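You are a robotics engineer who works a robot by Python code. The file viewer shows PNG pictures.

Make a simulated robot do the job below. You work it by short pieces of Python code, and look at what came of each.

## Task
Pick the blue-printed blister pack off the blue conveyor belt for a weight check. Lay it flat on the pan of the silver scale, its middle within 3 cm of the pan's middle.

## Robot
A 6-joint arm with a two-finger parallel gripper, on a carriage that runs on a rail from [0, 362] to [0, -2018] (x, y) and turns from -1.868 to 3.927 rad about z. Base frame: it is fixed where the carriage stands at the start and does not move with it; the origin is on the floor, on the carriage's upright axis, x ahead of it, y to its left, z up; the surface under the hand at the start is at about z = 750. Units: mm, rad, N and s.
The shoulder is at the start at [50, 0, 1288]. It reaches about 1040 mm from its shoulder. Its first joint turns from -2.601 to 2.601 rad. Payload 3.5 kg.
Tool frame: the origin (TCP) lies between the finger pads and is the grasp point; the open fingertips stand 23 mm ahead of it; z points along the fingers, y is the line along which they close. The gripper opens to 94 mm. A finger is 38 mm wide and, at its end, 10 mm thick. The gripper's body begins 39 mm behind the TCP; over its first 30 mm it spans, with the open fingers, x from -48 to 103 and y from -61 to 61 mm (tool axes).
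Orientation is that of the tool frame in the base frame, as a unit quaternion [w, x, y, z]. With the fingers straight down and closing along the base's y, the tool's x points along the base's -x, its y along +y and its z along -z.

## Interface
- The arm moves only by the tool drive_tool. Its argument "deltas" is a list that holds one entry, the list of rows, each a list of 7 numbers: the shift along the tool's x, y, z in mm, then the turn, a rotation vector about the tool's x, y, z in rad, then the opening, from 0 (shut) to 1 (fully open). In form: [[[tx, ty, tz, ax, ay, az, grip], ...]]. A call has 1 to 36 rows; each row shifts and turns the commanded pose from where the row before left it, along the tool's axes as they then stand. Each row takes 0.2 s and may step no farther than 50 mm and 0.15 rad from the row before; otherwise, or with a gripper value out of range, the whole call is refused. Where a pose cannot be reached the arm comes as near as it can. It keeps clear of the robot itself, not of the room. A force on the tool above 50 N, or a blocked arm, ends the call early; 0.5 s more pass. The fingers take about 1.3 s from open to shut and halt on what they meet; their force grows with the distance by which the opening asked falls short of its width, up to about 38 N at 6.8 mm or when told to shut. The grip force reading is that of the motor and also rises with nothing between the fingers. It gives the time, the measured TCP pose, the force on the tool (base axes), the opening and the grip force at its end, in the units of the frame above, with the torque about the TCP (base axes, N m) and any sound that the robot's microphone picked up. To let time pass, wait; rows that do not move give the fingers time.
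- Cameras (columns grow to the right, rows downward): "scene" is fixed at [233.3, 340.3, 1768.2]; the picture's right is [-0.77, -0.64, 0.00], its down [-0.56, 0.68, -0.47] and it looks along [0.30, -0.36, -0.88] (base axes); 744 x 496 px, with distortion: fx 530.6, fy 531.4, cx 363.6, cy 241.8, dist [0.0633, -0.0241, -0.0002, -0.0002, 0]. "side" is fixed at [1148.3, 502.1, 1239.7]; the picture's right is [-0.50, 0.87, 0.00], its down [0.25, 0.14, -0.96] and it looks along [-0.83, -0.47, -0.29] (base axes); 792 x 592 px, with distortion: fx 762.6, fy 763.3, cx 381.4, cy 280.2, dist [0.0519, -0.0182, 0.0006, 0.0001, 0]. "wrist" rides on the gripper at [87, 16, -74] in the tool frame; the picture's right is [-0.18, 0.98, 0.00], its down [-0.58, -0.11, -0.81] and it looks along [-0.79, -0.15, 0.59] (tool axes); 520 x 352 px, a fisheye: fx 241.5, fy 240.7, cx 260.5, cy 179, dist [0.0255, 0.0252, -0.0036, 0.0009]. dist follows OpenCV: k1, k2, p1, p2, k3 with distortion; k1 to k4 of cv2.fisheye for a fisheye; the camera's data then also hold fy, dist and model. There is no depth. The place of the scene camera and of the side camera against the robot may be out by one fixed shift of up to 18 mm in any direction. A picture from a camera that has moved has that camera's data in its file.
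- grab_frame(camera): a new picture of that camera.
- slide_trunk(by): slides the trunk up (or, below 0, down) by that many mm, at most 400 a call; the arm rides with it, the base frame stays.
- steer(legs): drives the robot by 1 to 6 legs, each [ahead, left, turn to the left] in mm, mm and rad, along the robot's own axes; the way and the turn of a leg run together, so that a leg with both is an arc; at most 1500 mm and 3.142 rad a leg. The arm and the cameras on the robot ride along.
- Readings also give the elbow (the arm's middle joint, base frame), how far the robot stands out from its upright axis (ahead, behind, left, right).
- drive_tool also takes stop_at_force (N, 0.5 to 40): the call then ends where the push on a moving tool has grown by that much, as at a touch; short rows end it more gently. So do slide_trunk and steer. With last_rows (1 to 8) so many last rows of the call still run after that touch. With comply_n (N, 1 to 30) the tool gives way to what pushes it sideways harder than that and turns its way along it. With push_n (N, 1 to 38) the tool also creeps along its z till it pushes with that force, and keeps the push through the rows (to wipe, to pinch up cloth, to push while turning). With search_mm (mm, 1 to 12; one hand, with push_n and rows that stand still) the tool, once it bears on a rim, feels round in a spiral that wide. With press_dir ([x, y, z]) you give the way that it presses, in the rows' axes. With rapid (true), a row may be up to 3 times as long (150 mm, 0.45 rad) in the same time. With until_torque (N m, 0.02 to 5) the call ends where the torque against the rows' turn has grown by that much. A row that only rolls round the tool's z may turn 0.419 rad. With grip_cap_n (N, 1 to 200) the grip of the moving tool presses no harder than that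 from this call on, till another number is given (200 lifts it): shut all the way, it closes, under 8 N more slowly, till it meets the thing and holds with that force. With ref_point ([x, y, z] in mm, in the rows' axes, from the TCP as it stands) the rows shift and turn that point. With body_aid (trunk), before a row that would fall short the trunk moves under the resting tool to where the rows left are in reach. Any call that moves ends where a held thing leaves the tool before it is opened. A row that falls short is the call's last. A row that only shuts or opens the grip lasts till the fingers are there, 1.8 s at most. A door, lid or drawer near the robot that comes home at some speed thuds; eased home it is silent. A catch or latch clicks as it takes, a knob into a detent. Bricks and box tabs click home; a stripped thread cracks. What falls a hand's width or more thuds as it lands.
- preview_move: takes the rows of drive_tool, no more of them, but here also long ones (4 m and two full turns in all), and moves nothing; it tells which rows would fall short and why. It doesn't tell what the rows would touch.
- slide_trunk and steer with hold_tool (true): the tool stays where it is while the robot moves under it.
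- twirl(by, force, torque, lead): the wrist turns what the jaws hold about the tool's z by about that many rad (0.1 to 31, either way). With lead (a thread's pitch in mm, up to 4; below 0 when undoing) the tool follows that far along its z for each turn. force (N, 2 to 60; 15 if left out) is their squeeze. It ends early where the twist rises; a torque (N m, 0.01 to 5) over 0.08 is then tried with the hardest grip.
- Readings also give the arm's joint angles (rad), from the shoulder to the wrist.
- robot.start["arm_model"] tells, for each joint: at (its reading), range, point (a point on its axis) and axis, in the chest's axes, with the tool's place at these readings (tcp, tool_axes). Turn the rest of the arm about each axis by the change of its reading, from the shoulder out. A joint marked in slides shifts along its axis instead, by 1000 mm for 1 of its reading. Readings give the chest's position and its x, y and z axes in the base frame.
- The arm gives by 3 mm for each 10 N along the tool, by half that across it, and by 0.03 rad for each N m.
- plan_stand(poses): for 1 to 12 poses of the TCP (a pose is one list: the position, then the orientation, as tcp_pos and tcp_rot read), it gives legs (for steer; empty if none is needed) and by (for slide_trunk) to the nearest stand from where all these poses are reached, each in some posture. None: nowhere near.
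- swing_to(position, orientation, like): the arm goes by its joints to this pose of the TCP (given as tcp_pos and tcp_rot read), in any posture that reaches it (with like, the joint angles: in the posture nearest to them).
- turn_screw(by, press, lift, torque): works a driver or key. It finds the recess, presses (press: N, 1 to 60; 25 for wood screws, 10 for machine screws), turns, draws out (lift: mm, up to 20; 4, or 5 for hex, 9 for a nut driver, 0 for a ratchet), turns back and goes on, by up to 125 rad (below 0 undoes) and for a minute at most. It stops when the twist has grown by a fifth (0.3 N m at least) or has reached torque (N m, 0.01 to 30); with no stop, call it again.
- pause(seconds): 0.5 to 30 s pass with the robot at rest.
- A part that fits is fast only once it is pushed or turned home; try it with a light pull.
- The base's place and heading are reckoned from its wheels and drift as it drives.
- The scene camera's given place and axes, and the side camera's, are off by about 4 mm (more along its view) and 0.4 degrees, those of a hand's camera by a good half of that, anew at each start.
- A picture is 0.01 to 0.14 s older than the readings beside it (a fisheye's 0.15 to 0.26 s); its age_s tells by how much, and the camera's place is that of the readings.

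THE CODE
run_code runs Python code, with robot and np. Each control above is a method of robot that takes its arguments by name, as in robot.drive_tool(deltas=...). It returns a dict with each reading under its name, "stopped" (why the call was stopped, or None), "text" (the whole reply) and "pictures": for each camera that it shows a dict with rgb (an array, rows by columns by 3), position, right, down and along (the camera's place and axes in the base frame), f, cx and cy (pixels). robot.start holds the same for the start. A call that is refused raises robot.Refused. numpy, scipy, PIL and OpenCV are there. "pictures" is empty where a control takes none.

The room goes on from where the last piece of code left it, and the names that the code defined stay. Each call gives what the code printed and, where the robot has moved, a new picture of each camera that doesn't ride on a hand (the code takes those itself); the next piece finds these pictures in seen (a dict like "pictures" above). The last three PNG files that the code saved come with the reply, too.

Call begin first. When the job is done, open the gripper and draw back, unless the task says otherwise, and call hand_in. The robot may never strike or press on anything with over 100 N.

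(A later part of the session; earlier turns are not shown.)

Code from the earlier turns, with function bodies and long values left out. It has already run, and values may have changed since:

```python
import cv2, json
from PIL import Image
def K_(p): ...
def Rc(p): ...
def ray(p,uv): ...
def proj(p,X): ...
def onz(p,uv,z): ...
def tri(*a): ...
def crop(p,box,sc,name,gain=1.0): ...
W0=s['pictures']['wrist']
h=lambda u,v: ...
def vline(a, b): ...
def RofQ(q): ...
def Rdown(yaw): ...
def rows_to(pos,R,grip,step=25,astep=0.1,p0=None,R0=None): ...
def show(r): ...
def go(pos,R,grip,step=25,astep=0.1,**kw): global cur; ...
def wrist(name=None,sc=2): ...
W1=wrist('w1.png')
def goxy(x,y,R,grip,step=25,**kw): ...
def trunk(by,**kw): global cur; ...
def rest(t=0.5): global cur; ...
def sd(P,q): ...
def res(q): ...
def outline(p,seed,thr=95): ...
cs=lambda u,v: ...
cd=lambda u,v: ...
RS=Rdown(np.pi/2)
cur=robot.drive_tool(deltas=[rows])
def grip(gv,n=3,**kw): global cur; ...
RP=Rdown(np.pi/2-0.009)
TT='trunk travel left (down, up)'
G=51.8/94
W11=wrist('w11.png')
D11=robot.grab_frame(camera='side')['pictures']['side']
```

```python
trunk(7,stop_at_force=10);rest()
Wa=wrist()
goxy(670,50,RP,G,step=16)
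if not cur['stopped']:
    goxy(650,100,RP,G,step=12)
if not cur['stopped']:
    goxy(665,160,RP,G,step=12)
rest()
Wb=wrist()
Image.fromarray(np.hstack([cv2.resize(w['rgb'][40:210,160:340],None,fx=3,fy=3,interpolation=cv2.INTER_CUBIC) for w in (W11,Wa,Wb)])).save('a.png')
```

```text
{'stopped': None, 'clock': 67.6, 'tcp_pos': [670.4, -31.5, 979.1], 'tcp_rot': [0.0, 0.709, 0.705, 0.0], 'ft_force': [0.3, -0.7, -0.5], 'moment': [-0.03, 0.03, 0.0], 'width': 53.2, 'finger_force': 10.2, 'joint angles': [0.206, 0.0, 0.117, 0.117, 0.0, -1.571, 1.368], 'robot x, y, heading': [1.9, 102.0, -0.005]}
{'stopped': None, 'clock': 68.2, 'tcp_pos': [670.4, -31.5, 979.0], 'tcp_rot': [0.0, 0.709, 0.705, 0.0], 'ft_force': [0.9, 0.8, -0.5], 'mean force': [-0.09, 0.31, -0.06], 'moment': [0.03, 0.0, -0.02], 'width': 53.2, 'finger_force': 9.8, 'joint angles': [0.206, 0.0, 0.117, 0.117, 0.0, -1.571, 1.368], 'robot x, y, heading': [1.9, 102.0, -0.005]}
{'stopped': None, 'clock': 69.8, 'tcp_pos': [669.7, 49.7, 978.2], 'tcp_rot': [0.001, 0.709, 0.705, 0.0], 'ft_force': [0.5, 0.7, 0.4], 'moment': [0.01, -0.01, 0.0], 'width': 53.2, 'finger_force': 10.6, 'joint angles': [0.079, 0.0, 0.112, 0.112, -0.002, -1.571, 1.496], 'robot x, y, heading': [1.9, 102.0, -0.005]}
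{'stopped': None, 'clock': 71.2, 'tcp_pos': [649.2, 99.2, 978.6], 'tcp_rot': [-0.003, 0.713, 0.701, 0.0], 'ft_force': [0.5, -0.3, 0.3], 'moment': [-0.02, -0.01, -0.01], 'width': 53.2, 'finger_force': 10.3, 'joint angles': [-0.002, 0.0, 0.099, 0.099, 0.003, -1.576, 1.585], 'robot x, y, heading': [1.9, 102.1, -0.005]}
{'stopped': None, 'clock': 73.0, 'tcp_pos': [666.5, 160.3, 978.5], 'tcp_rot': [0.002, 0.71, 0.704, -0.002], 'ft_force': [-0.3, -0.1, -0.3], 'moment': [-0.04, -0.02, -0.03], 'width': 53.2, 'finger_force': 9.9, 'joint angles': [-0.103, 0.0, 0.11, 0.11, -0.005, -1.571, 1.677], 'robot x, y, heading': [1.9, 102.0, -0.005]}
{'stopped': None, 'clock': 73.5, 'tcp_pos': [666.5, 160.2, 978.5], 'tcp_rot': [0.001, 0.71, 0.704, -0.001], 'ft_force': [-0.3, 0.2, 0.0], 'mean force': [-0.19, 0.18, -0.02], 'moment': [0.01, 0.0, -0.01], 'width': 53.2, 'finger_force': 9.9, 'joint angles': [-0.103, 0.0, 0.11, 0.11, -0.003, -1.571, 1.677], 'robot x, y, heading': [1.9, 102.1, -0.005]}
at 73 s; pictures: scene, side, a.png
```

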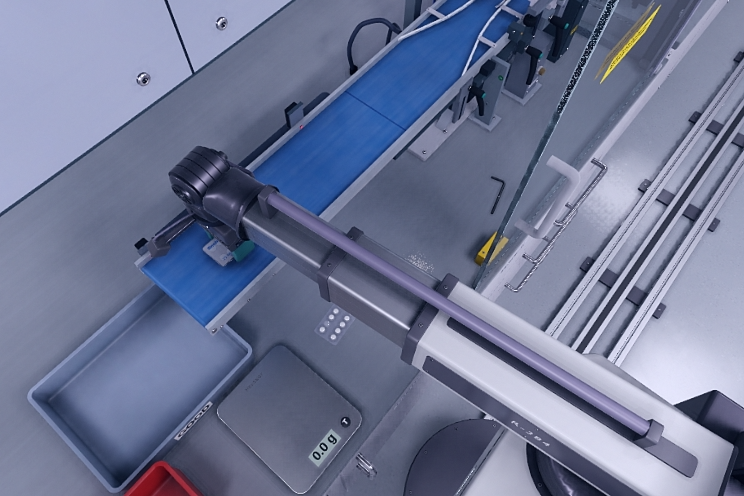

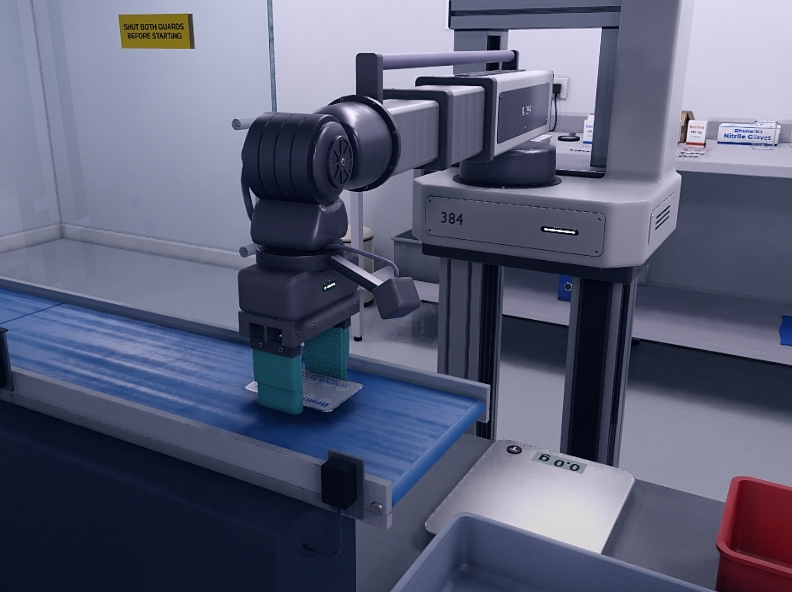

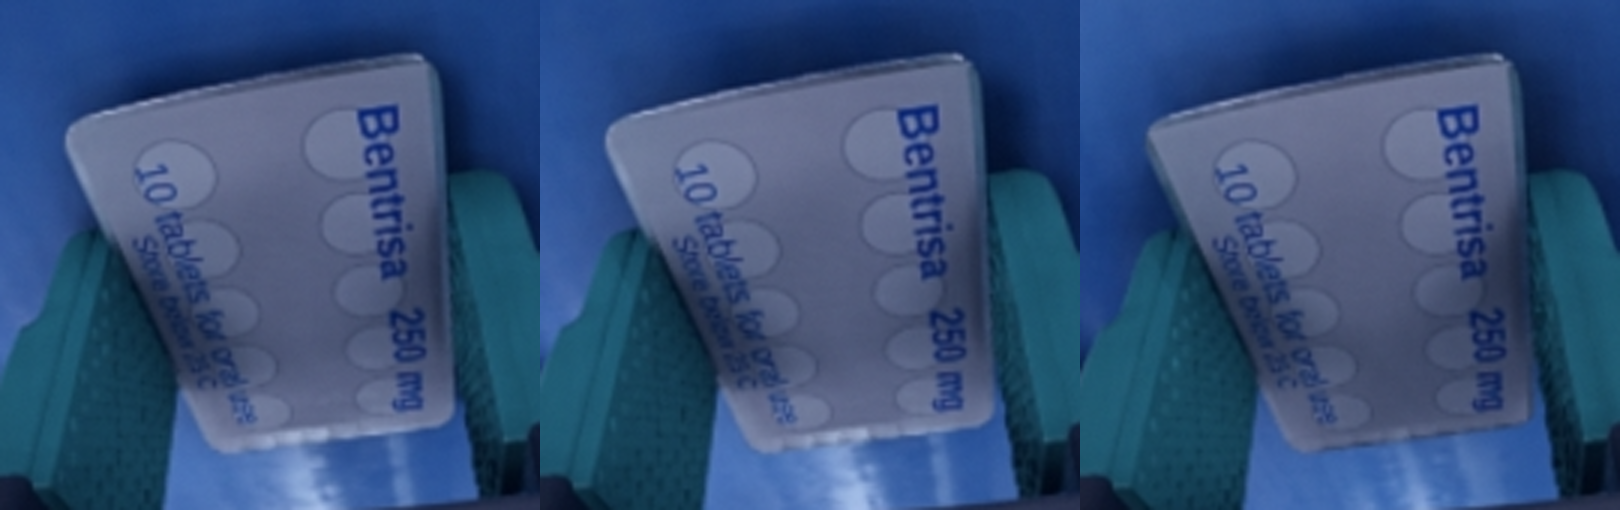

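```python
trunk(30,stop_at_force=10)
if not cur['stopped']:
    goxy(445,293,RS,G,step=9)
rest()
W12=wrist('w12.png')
```

```text
{'stopped': None, 'clock': 75.8, 'tcp_pos': [666.5, 160.3, 1009.6], 'tcp_rot': [0.001, 0.71, 0.704, -0.001], 'ft_force': [-0.7, -0.5, 0.1], 'moment': [-0.02, -0.01, -0.01], 'width': 53.2, 'finger_force': 10.3, 'joint angles': [-0.103, 0.0, 0.11, 0.11, -0.003, -1.571, 1.677], 'robot x, y, heading': [1.9, 102.0, -0.005]}
{'stopped': None, 'clock': 82.0, 'tcp_pos': [442.8, 292.3, 1009.1], 'tcp_rot': [0.0, 0.706, 0.708, -0.001], 'ft_force': [-0.8, 0.1, -0.1], 'moment': [-0.05, -0.02, 0.02], 'width': 53.2, 'finger_force': 10.1, 'joint angles': [-0.459, 0.0, 0.019, 0.019, 0.0, -1.573, 2.025], 'robot x, y, heading': [1.9, 102.1, -0.005]}
{'stopped': None, 'clock': 82.5, 'tcp_pos': [443.1, 292.2, 1009.0], 'tcp_rot': [-0.001, 0.706, 0.708, -0.001], 'ft_force': [-0.7, 0.4, -0.9], 'mean force': [0.07, -0.06, 0.24], 'moment': [-0.02, 0.0, -0.02], 'width': 53.2, 'finger_force': 10.2, 'joint angles': [-0.457, 0.0, 0.019, 0.019, 0.002, -1.574, 2.023], 'robot x, y, heading': [1.9, 102.0, -0.005]}
at 83 s; pictures: scene, side, w12.png
```

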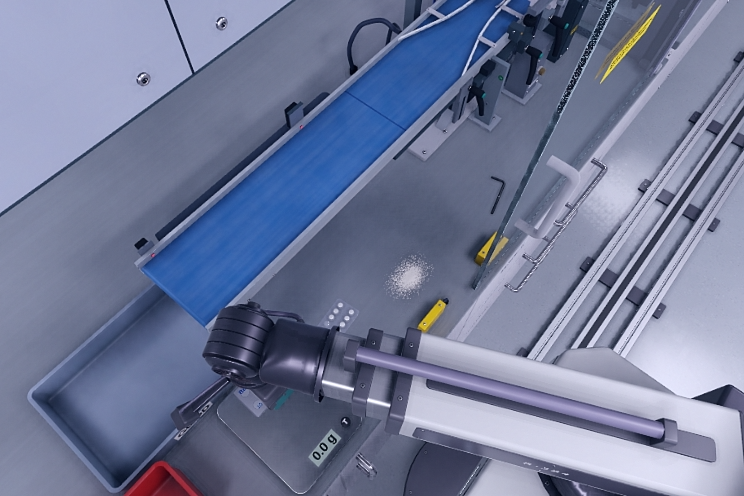

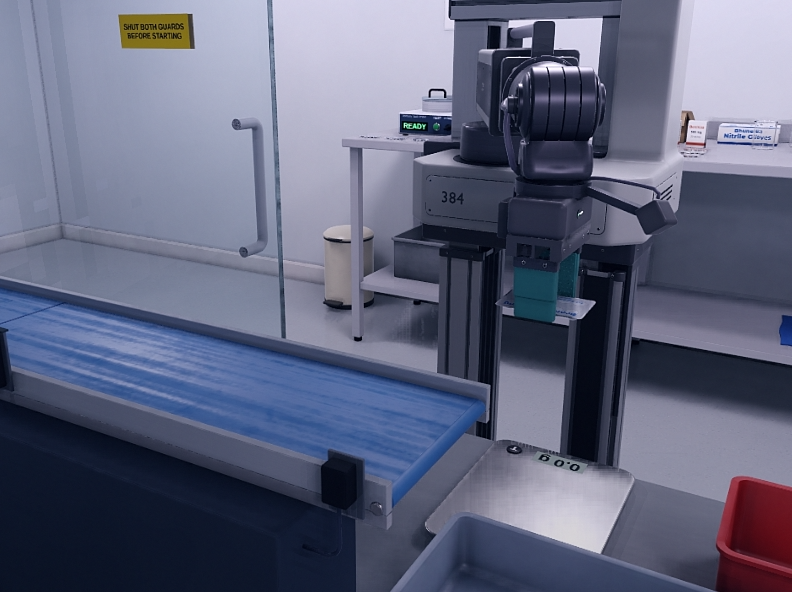

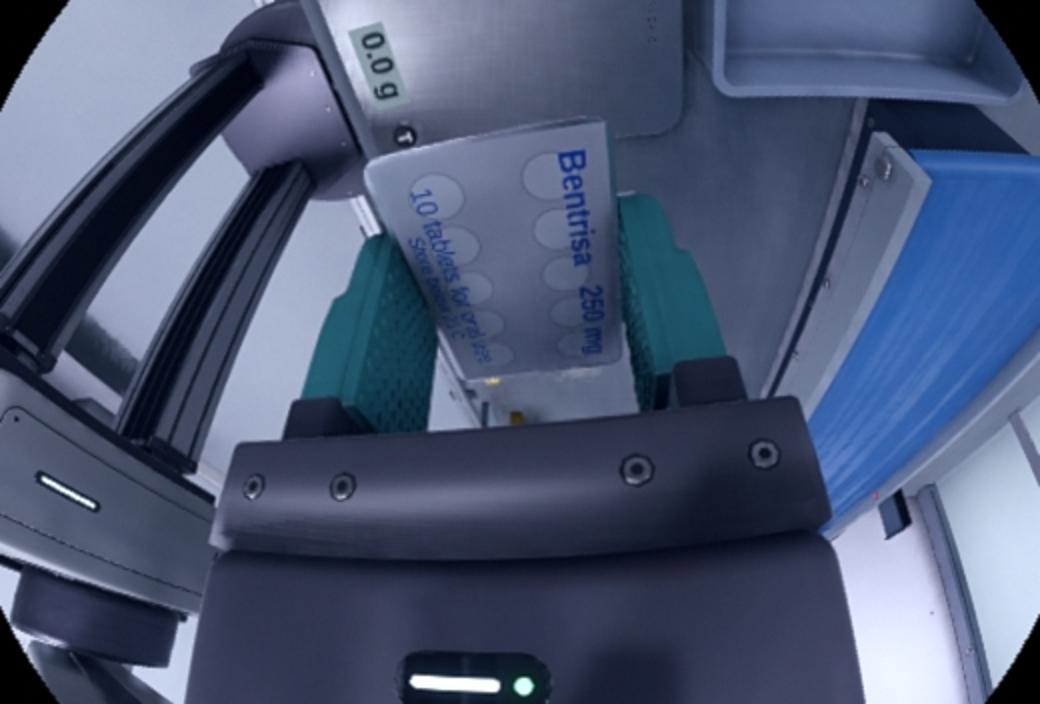

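```python
print('button',tri((W0,h(357,91)),(W12,h(404,134)),(W1,h(392,70))))
print('edge',onz(W12,[h(683,60),h(650,135),h(340,60),h(380,66)],771).round(1).tolist())
trunk(-160,stop_at_force=5);rest()
W13=wrist('w13.png')
```

```text
button (array([351. , 240. , 772.4]), [3.0, 3.6, 1.4])
edge [[546.0, 266.5, 771.0], [522.4, 211.6, 771.0], [328.8, 308.2, 771.0], [353.1, 296.3, 771.0]]
{'stopped': None, 'clock': 93.0, 'tcp_pos': [442.1, 291.8, 848.4], 'tcp_rot': [-0.001, 0.706, 0.708, -0.001], 'ft_force': [0.4, -0.1, 0.3], 'moment': [-0.05, -0.01, -0.02], 'width': 53.2, 'finger_force': 10.1, 'joint angles': [-0.457, 0.0, 0.019, 0.019, 0.002, -1.574, 2.023], 'robot x, y, heading': [1.9, 102.0, -0.005]}
{'stopped': None, 'clock': 93.5, 'tcp_pos': [442.2, 291.9, 848.4], 'tcp_rot': [-0.001, 0.706, 0.708, -0.001], 'ft_force': [-0.1, 0.3, 0.7], 'mean force': [-0.67, -0.14, 0.07], 'moment': [0.03, 0.05, -0.03], 'width': 53.2, 'finger_force': 10.3, 'joint angles': [-0.457, 0.0, 0.019, 0.019, 0.002, -1.574, 2.023], 'robot x, y, heading': [1.9, 102.0, -0.005]}
at 94 s; pictures: scene, side, w13.png
```

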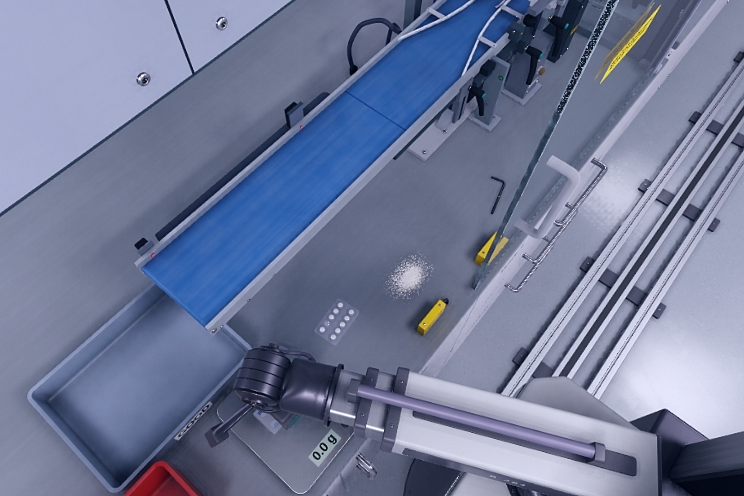

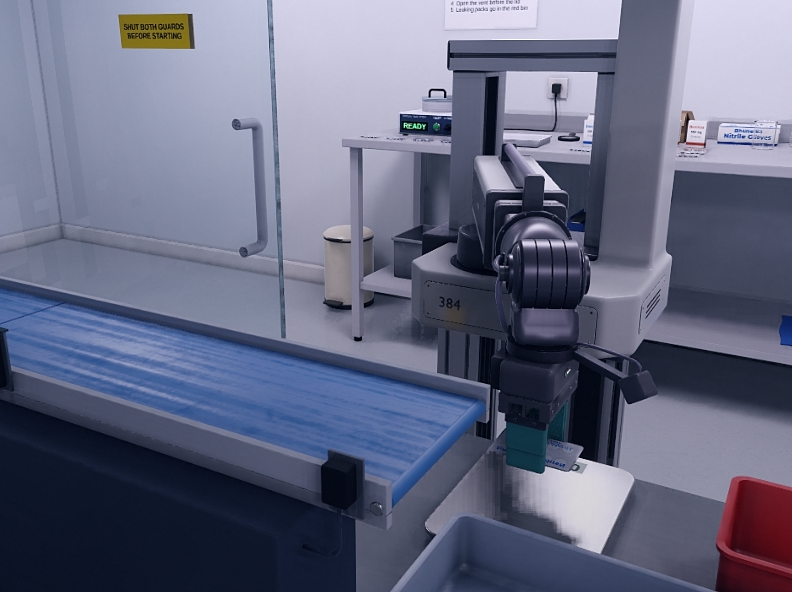

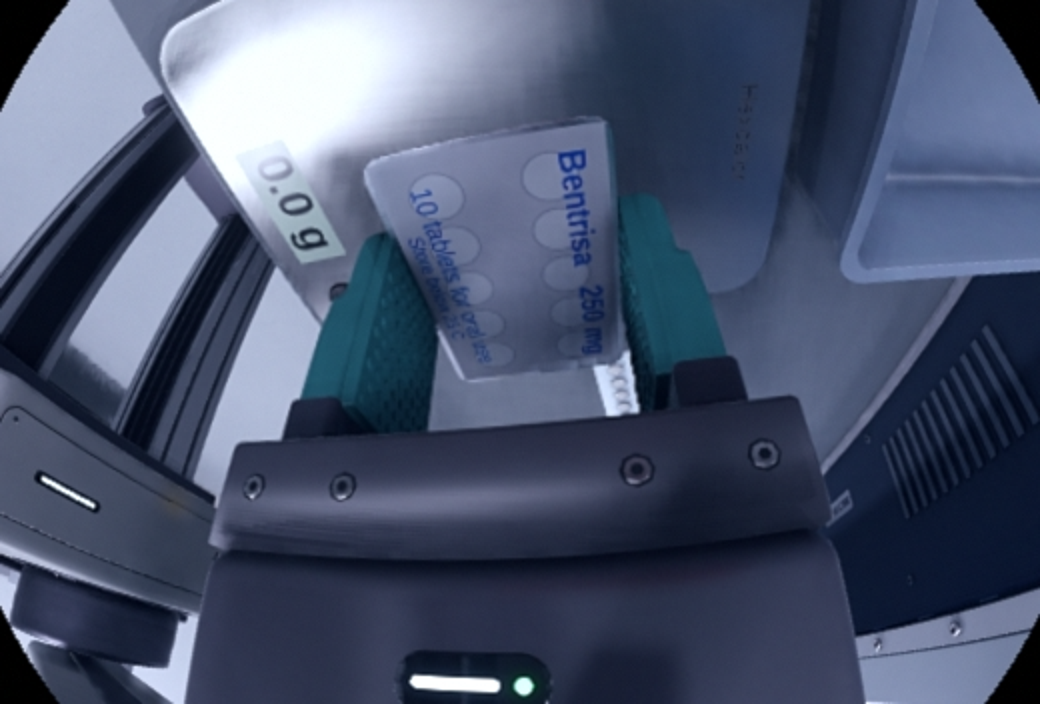

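```python
for a,b in [((347,33),(237,155)),((385,21),(279,140)),((412,103),(347,255)),((378,112),(302,265))]:
    print(tri((W12,h(*a)),(W13,h(*b))))
for z in (768,771):
    print(z,onz(W13,[h(795,100),h(778,200),h(720,292),h(215,160),h(290,278),h(215,3)],z).round(1).tolist())
T=np.array(cur['tcp_pos'])
print('pack centre',onz(W13,[h(361,160),h(607,114),h(625,364),h(461,383)],T[2]-17.5).mean(0).round(1),T)
```

```text
(array([338.9, 323.3, 767.5]), [0.2, 0.2])
(array([368.8, 327.2, 780.9]), [1.1, 1.1])
(array([365.2, 266.2, 773. ]), [0.9, 0.9])
(array([339.9, 264.8, 771.1]), [0.4, 0.4])
768 [[544.9, 307.3, 768.0], [545.5, 262.4, 768.0], [526.2, 209.5, 768.0], [328.6, 324.7, 768.0], [326.6, 256.7, 768.0], [362.2, 378.0, 768.0]]
771 [[543.3, 308.7, 771.0], [543.9, 264.7, 771.0], [524.9, 212.8, 771.0], [331.2, 325.8, 771.0], [329.2, 259.1, 771.0], [364.1, 378.0, 771.0]]
pack centre [443.6 292.3 830.9] [442.2 291.9 848.4]
at 94 s; pictures: none, as the robot has not moved
```

```python
trunk(800-cur['tcp_pos'][2],stop_at_force=2.5)
if not cur['stopped']:
  for i in range(20):
    cur=robot.slide_trunk(by=-0.7,stop_at_force=2.0);st=cur['stopped']
    cur=robot.pause(seconds=0.5);print(cur['tcp_pos'],cur[TT],cur['mean force'],cur['width'],st)
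    if st or cur['mean force'][2]>0.8: break
W14=wrist('w14.png')
```

```text
{'stopped': None, 'clock': 97.0, 'tcp_pos': [442.8, 292.3, 800.4], 'tcp_rot': [-0.001, 0.706, 0.708, -0.001], 'ft_force': [0.5, 0.5, -1.0], 'moment': [-0.01, 0.02, 0.0], 'width': 53.2, 'finger_force': 10.0, 'joint angles': [-0.457, 0.0, 0.019, 0.019, 0.002, -1.574, 2.023], 'robot x, y, heading': [1.9, 102.1, -0.005]}
[443.5, 291.1, 800.0] [-497.0, 473.0] [-0.16, -0.17, -0.3] 53.2 None
[443.6, 292.4, 798.2] [-496.0, 474.0] [0.26, 0.31, 0.26] 53.2 None
[443.6, 292.4, 798.2] [-495.0, 475.0] [-0.2, -0.27, 0.03] 53.2 None
[444.1, 292.0, 797.7] [-495.0, 475.0] [-0.2, -0.13, 0.11] 53.2 None
[443.5, 292.1, 796.4] [-494.0, 476.0] [0.04, 0.12, 0.01] 53.2 None
[443.5, 292.1, 796.4] [-493.0, 477.0] [0.04, 0.08, -0.15] 53.2 None
[442.9, 291.8, 795.3] [-492.0, 478.0] [0.1, -0.13, -0.28] 53.2 None
[443.3, 291.9, 795.5] [-492.0, 478.0] [-0.14, 0.05, 0.3] 53.2 None
[443.5, 292.1, 794.0] [-491.0, 479.0] [0.17, 0.06, -0.28] 53.2 None
[443.5, 292.1, 794.0] [-490.0, 480.0] [-0.07, -0.1, -0.47] 53.2 None
[443.6, 291.4, 793.0] [-490.0, 480.0] [-0.14, -0.26, -0.09] 53.2 None
[442.9, 293.1, 791.6] [-489.0, 481.0] [0.49, -0.16, 2.47] 53.2 the force on the tool changed by as much as was asked; the commanded pose is now the measured one
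at 110 s; pictures: scene, side, w14.png
```

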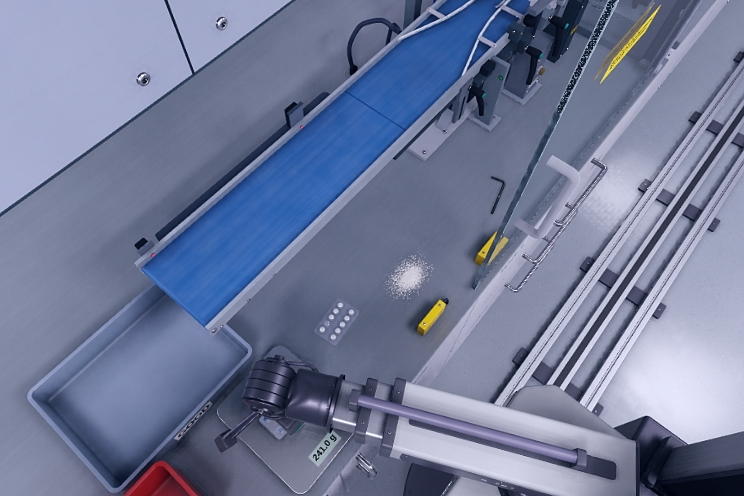

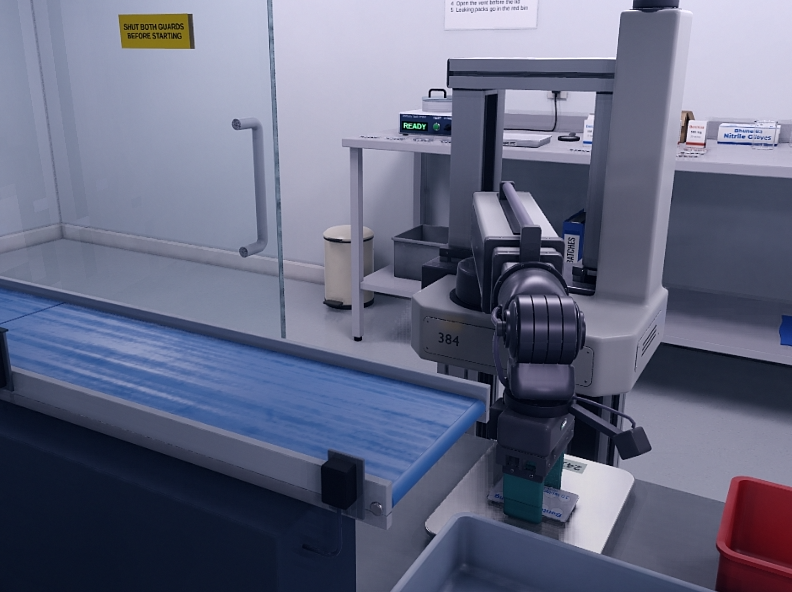

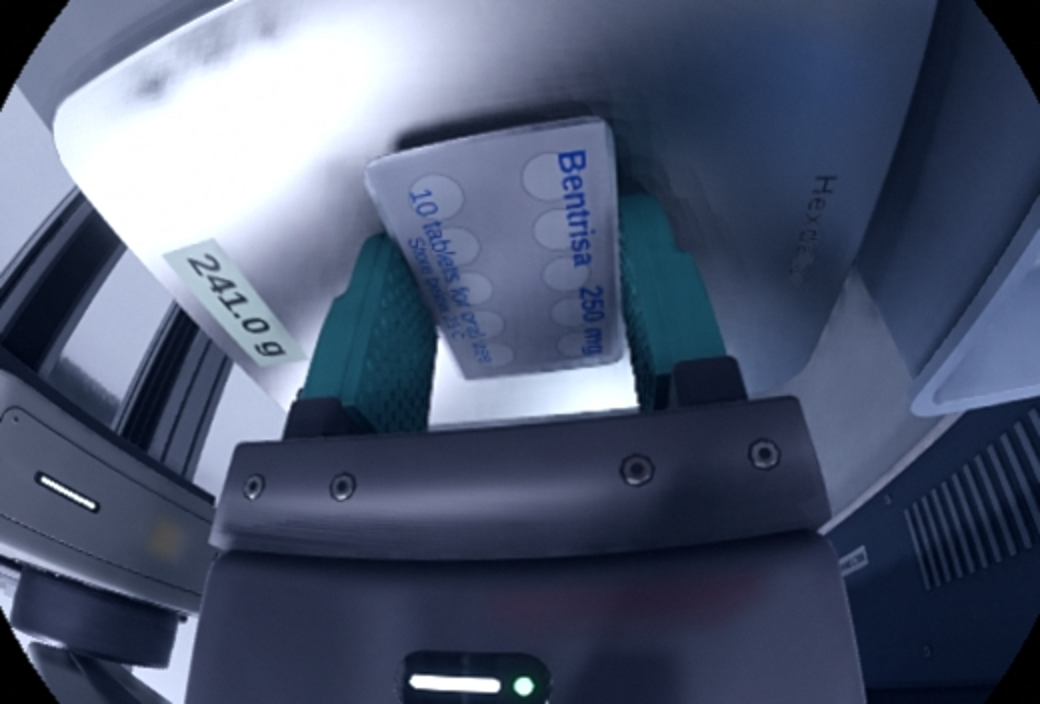

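```python
grip(64/94);grip(75/94)
trunk(25,stop_at_force=5)
grip(1.0)
trunk(75);rest(1.0)
W15=wrist('w15.png')
```

```text
{'stopped': None, 'clock': 111.2, 'tcp_pos': [442.9, 293.1, 791.6], 'tcp_rot': [0.0, 0.706, 0.708, -0.001], 'ft_force': [-0.3, 0.1, 0.9], 'mean force': [0.17, 0.02, 0.88], 'moment': [-0.02, -0.02, 0.03], 'width': 64.2, 'finger_force': 0.0, 'joint angles': [-0.457, 0.0, 0.019, 0.019, 0.002, -1.573, 2.023], 'robot x, y, heading': [1.9, 102.0, -0.005]}
{'stopped': None, 'clock': 112.5, 'tcp_pos': [442.8, 293.1, 791.6], 'tcp_rot': [0.0, 0.706, 0.708, -0.001], 'ft_force': [-0.1, 0.3, 0.4], 'mean force': [-0.16, 0.2, -0.08], 'moment': [0.0, 0.0, 0.02], 'width': 75.4, 'finger_force': 0.2, 'joint angles': [-0.457, 0.0, 0.019, 0.019, 0.002, -1.573, 2.023], 'robot x, y, heading': [1.9, 102.0, -0.005]}
{'stopped': None, 'clock': 114.6, 'tcp_pos': [442.9, 292.2, 816.9], 'tcp_rot': [0.0, 0.706, 0.708, -0.001], 'ft_force': [-0.1, -0.2, 0.1], 'moment': [0.01, -0.02, 0.0], 'width': 75.4, 'finger_force': 0.0, 'joint angles': [-0.457, 0.0, 0.019, 0.019, 0.002, -1.573, 2.023], 'robot x, y, heading': [1.9, 102.1, -0.005]}
{'stopped': None, 'clock': 115.8, 'tcp_pos': [442.9, 292.1, 816.8], 'tcp_rot': [0.0, 0.706, 0.708, -0.001], 'ft_force': [0.1, -0.2, -1.0], 'mean force': [-0.11, 0.1, 0.05], 'moment': [-0.04, -0.02, 0.0], 'width': 94.1, 'finger_force': 0.0, 'joint angles': [-0.457, 0.0, 0.019, 0.019, 0.002, -1.573, 2.023], 'robot x, y, heading': [1.9, 102.0, -0.005]}
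{'stopped': None, 'clock': 117.2, 'tcp_pos': [442.2, 291.5, 892.3], 'tcp_rot': [0.0, 0.706, 0.708, -0.001], 'ft_force': [-0.5, -0.5, 0.5], 'moment': [0.0, -0.02, -0.02], 'width': 94.1, 'finger_force': 0.1, 'joint angles': [-0.457, 0.0, 0.019, 0.019, 0.002, -1.573, 2.023], 'robot x, y, heading': [1.9, 102.1, -0.005]}
{'stopped': None, 'clock': 118.2, 'tcp_pos': [442.2, 291.5, 892.3], 'tcp_rot': [0.0, 0.706, 0.708, -0.001], 'ft_force': [0.1, -0.3, 0.9], 'mean force': [-0.08, 0.36, -0.07], 'moment': [-0.04, 0.0, 0.0], 'width': 94.1, 'finger_force': 0.0, 'joint angles': [-0.457, 0.0, 0.019, 0.019, 0.002, -1.573, 2.023], 'robot x, y, heading': [1.9, 102.0, -0.005]}
at 118 s; pictures: scene, side, w15.png
```

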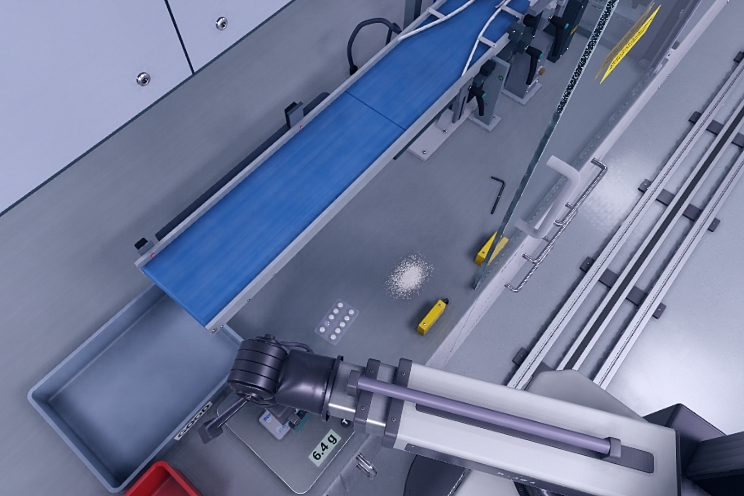

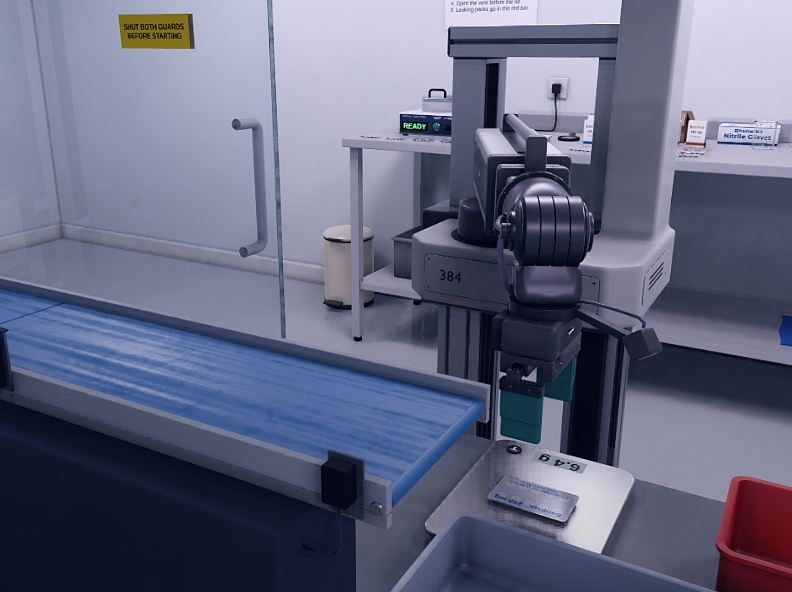

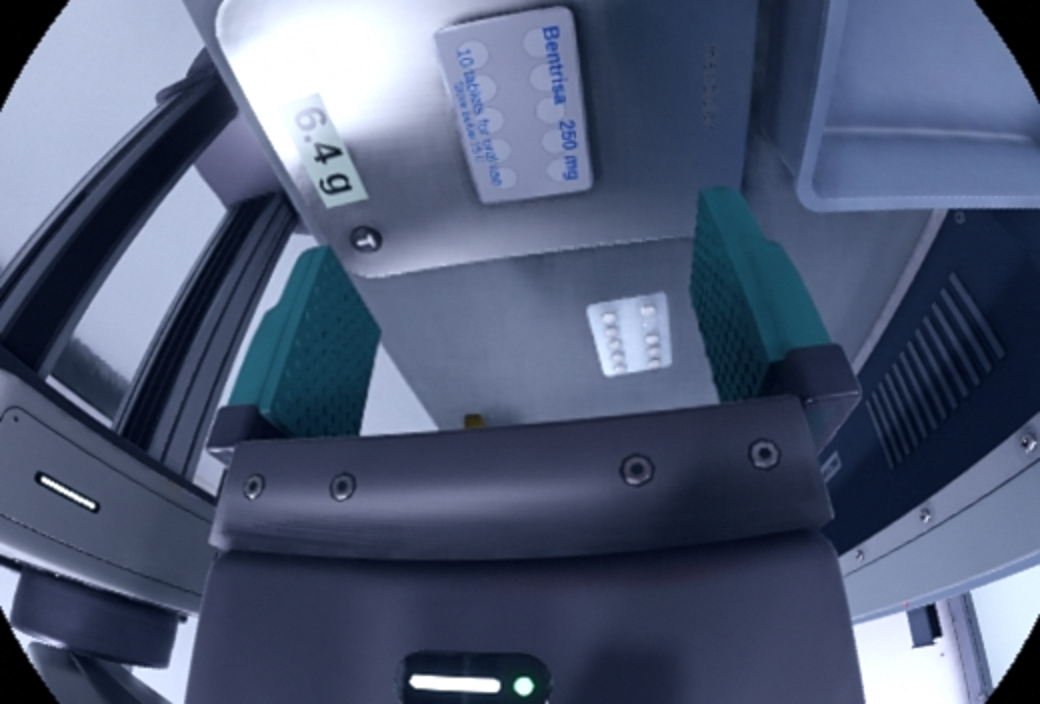

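```python
pc=onz(W15,[h(433,27),h(572,3),h(595,190),h(480,206)],775).mean(0)
E=onz(W15,[h(752,100),h(265,150),h(540,252),h(228,3)],769)
print('wrist: pack',pc.round(1),'edges',E.round(1).tolist())
trunk(220)
goxy(490,200,RS,1);rest(1.0)
S9=robot.grab_frame(camera='scene')['pictures']['scene']
crop(S9,(205,335,375,496),6,'a.png',1.3)
```

```text
wrist: pack [444.6 292.7 775. ] edges [[545.6, 286.0, 769.0], [322.8, 303.7, 769.0], [439.2, 209.6, 769.0], [341.2, 372.8, 769.0]]
{'stopped': None, 'clock': 121.1, 'tcp_pos': [442.3, 291.1, 1111.0], 'tcp_rot': [0.0, 0.706, 0.708, -0.001], 'ft_force': [0.4, 0.2, -0.1], 'moment': [0.01, 0.0, -0.01], 'width': 94.1, 'finger_force': 0.1, 'joint angles': [-0.457, 0.0, 0.019, 0.019, 0.002, -1.573, 2.023], 'robot x, y, heading': [1.9, 102.0, -0.005]}
{'stopped': None, 'clock': 122.5, 'tcp_pos': [491.1, 201.1, 1112.1], 'tcp_rot': [-0.001, 0.706, 0.708, -0.001], 'ft_force': [-0.4, 0.1, -0.8], 'moment': [-0.01, 0.01, -0.06], 'width': 94.1, 'finger_force': 0.0, 'joint angles': [-0.229, 0.0, 0.026, 0.026, 0.003, -1.573, 1.796], 'robot x, y, heading': [1.9, 102.0, -0.005]}
{'stopped': None, 'clock': 123.5, 'tcp_pos': [491.1, 200.9, 1112.1], 'tcp_rot': [0.0, 0.706, 0.708, -0.001], 'ft_force': [-0.5, 0.3, -0.5], 'mean force': [-0.19, -0.23, 0.22], 'moment': [0.01, 0.05, -0.01], 'width': 94.1, 'finger_force': 0.0, 'joint angles': [-0.23, 0.0, 0.026, 0.026, 0.002, -1.573, 1.796], 'robot x, y, heading': [1.9, 102.0, -0.005]}
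at 123 s; pictures: scene, side, a.png
```

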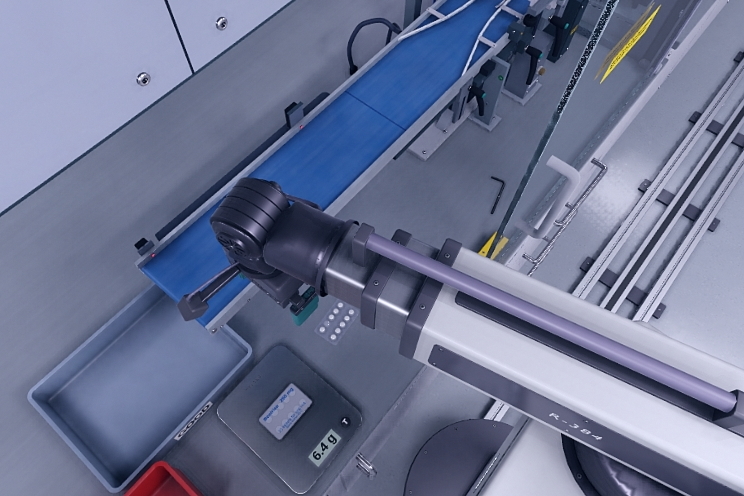

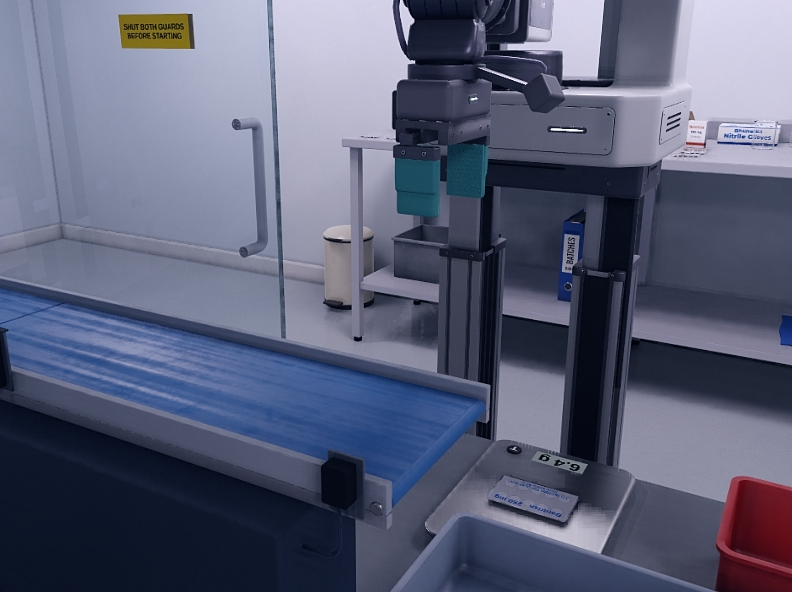

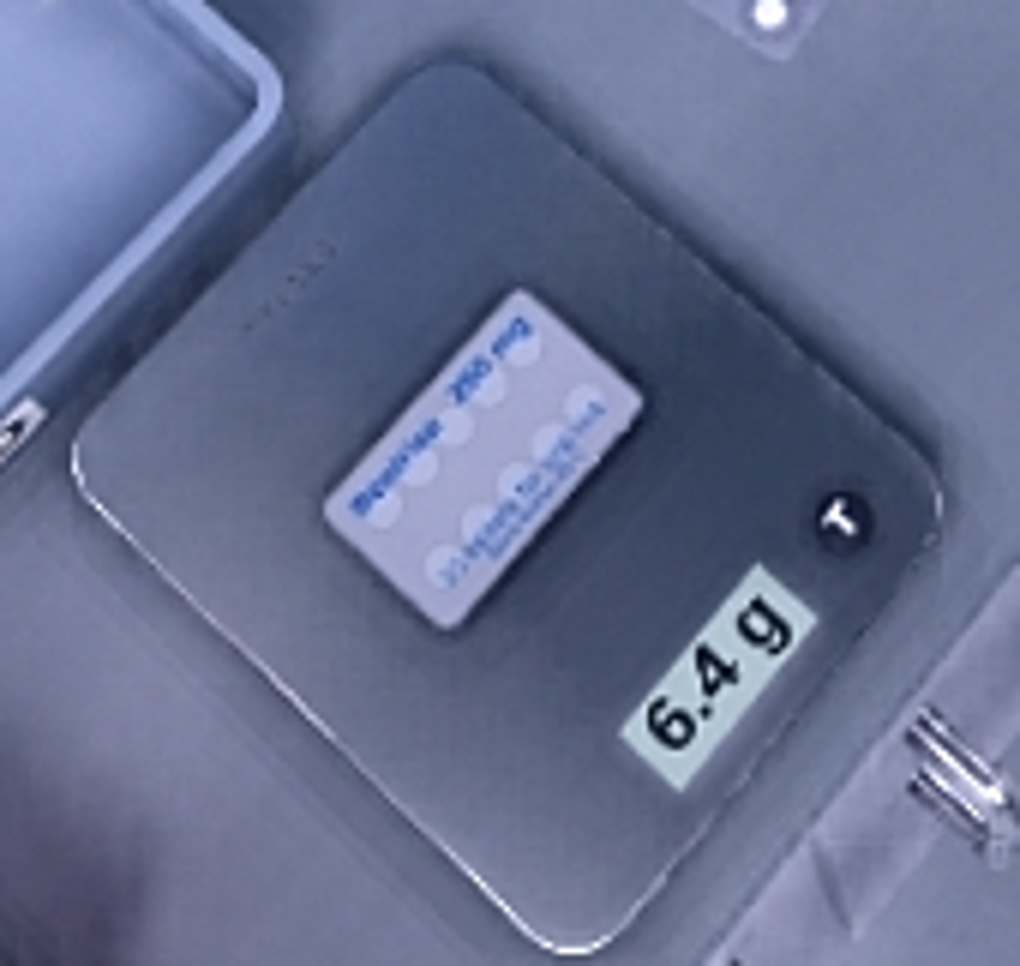

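Request:
hand_in()

```text
Handed in.
```

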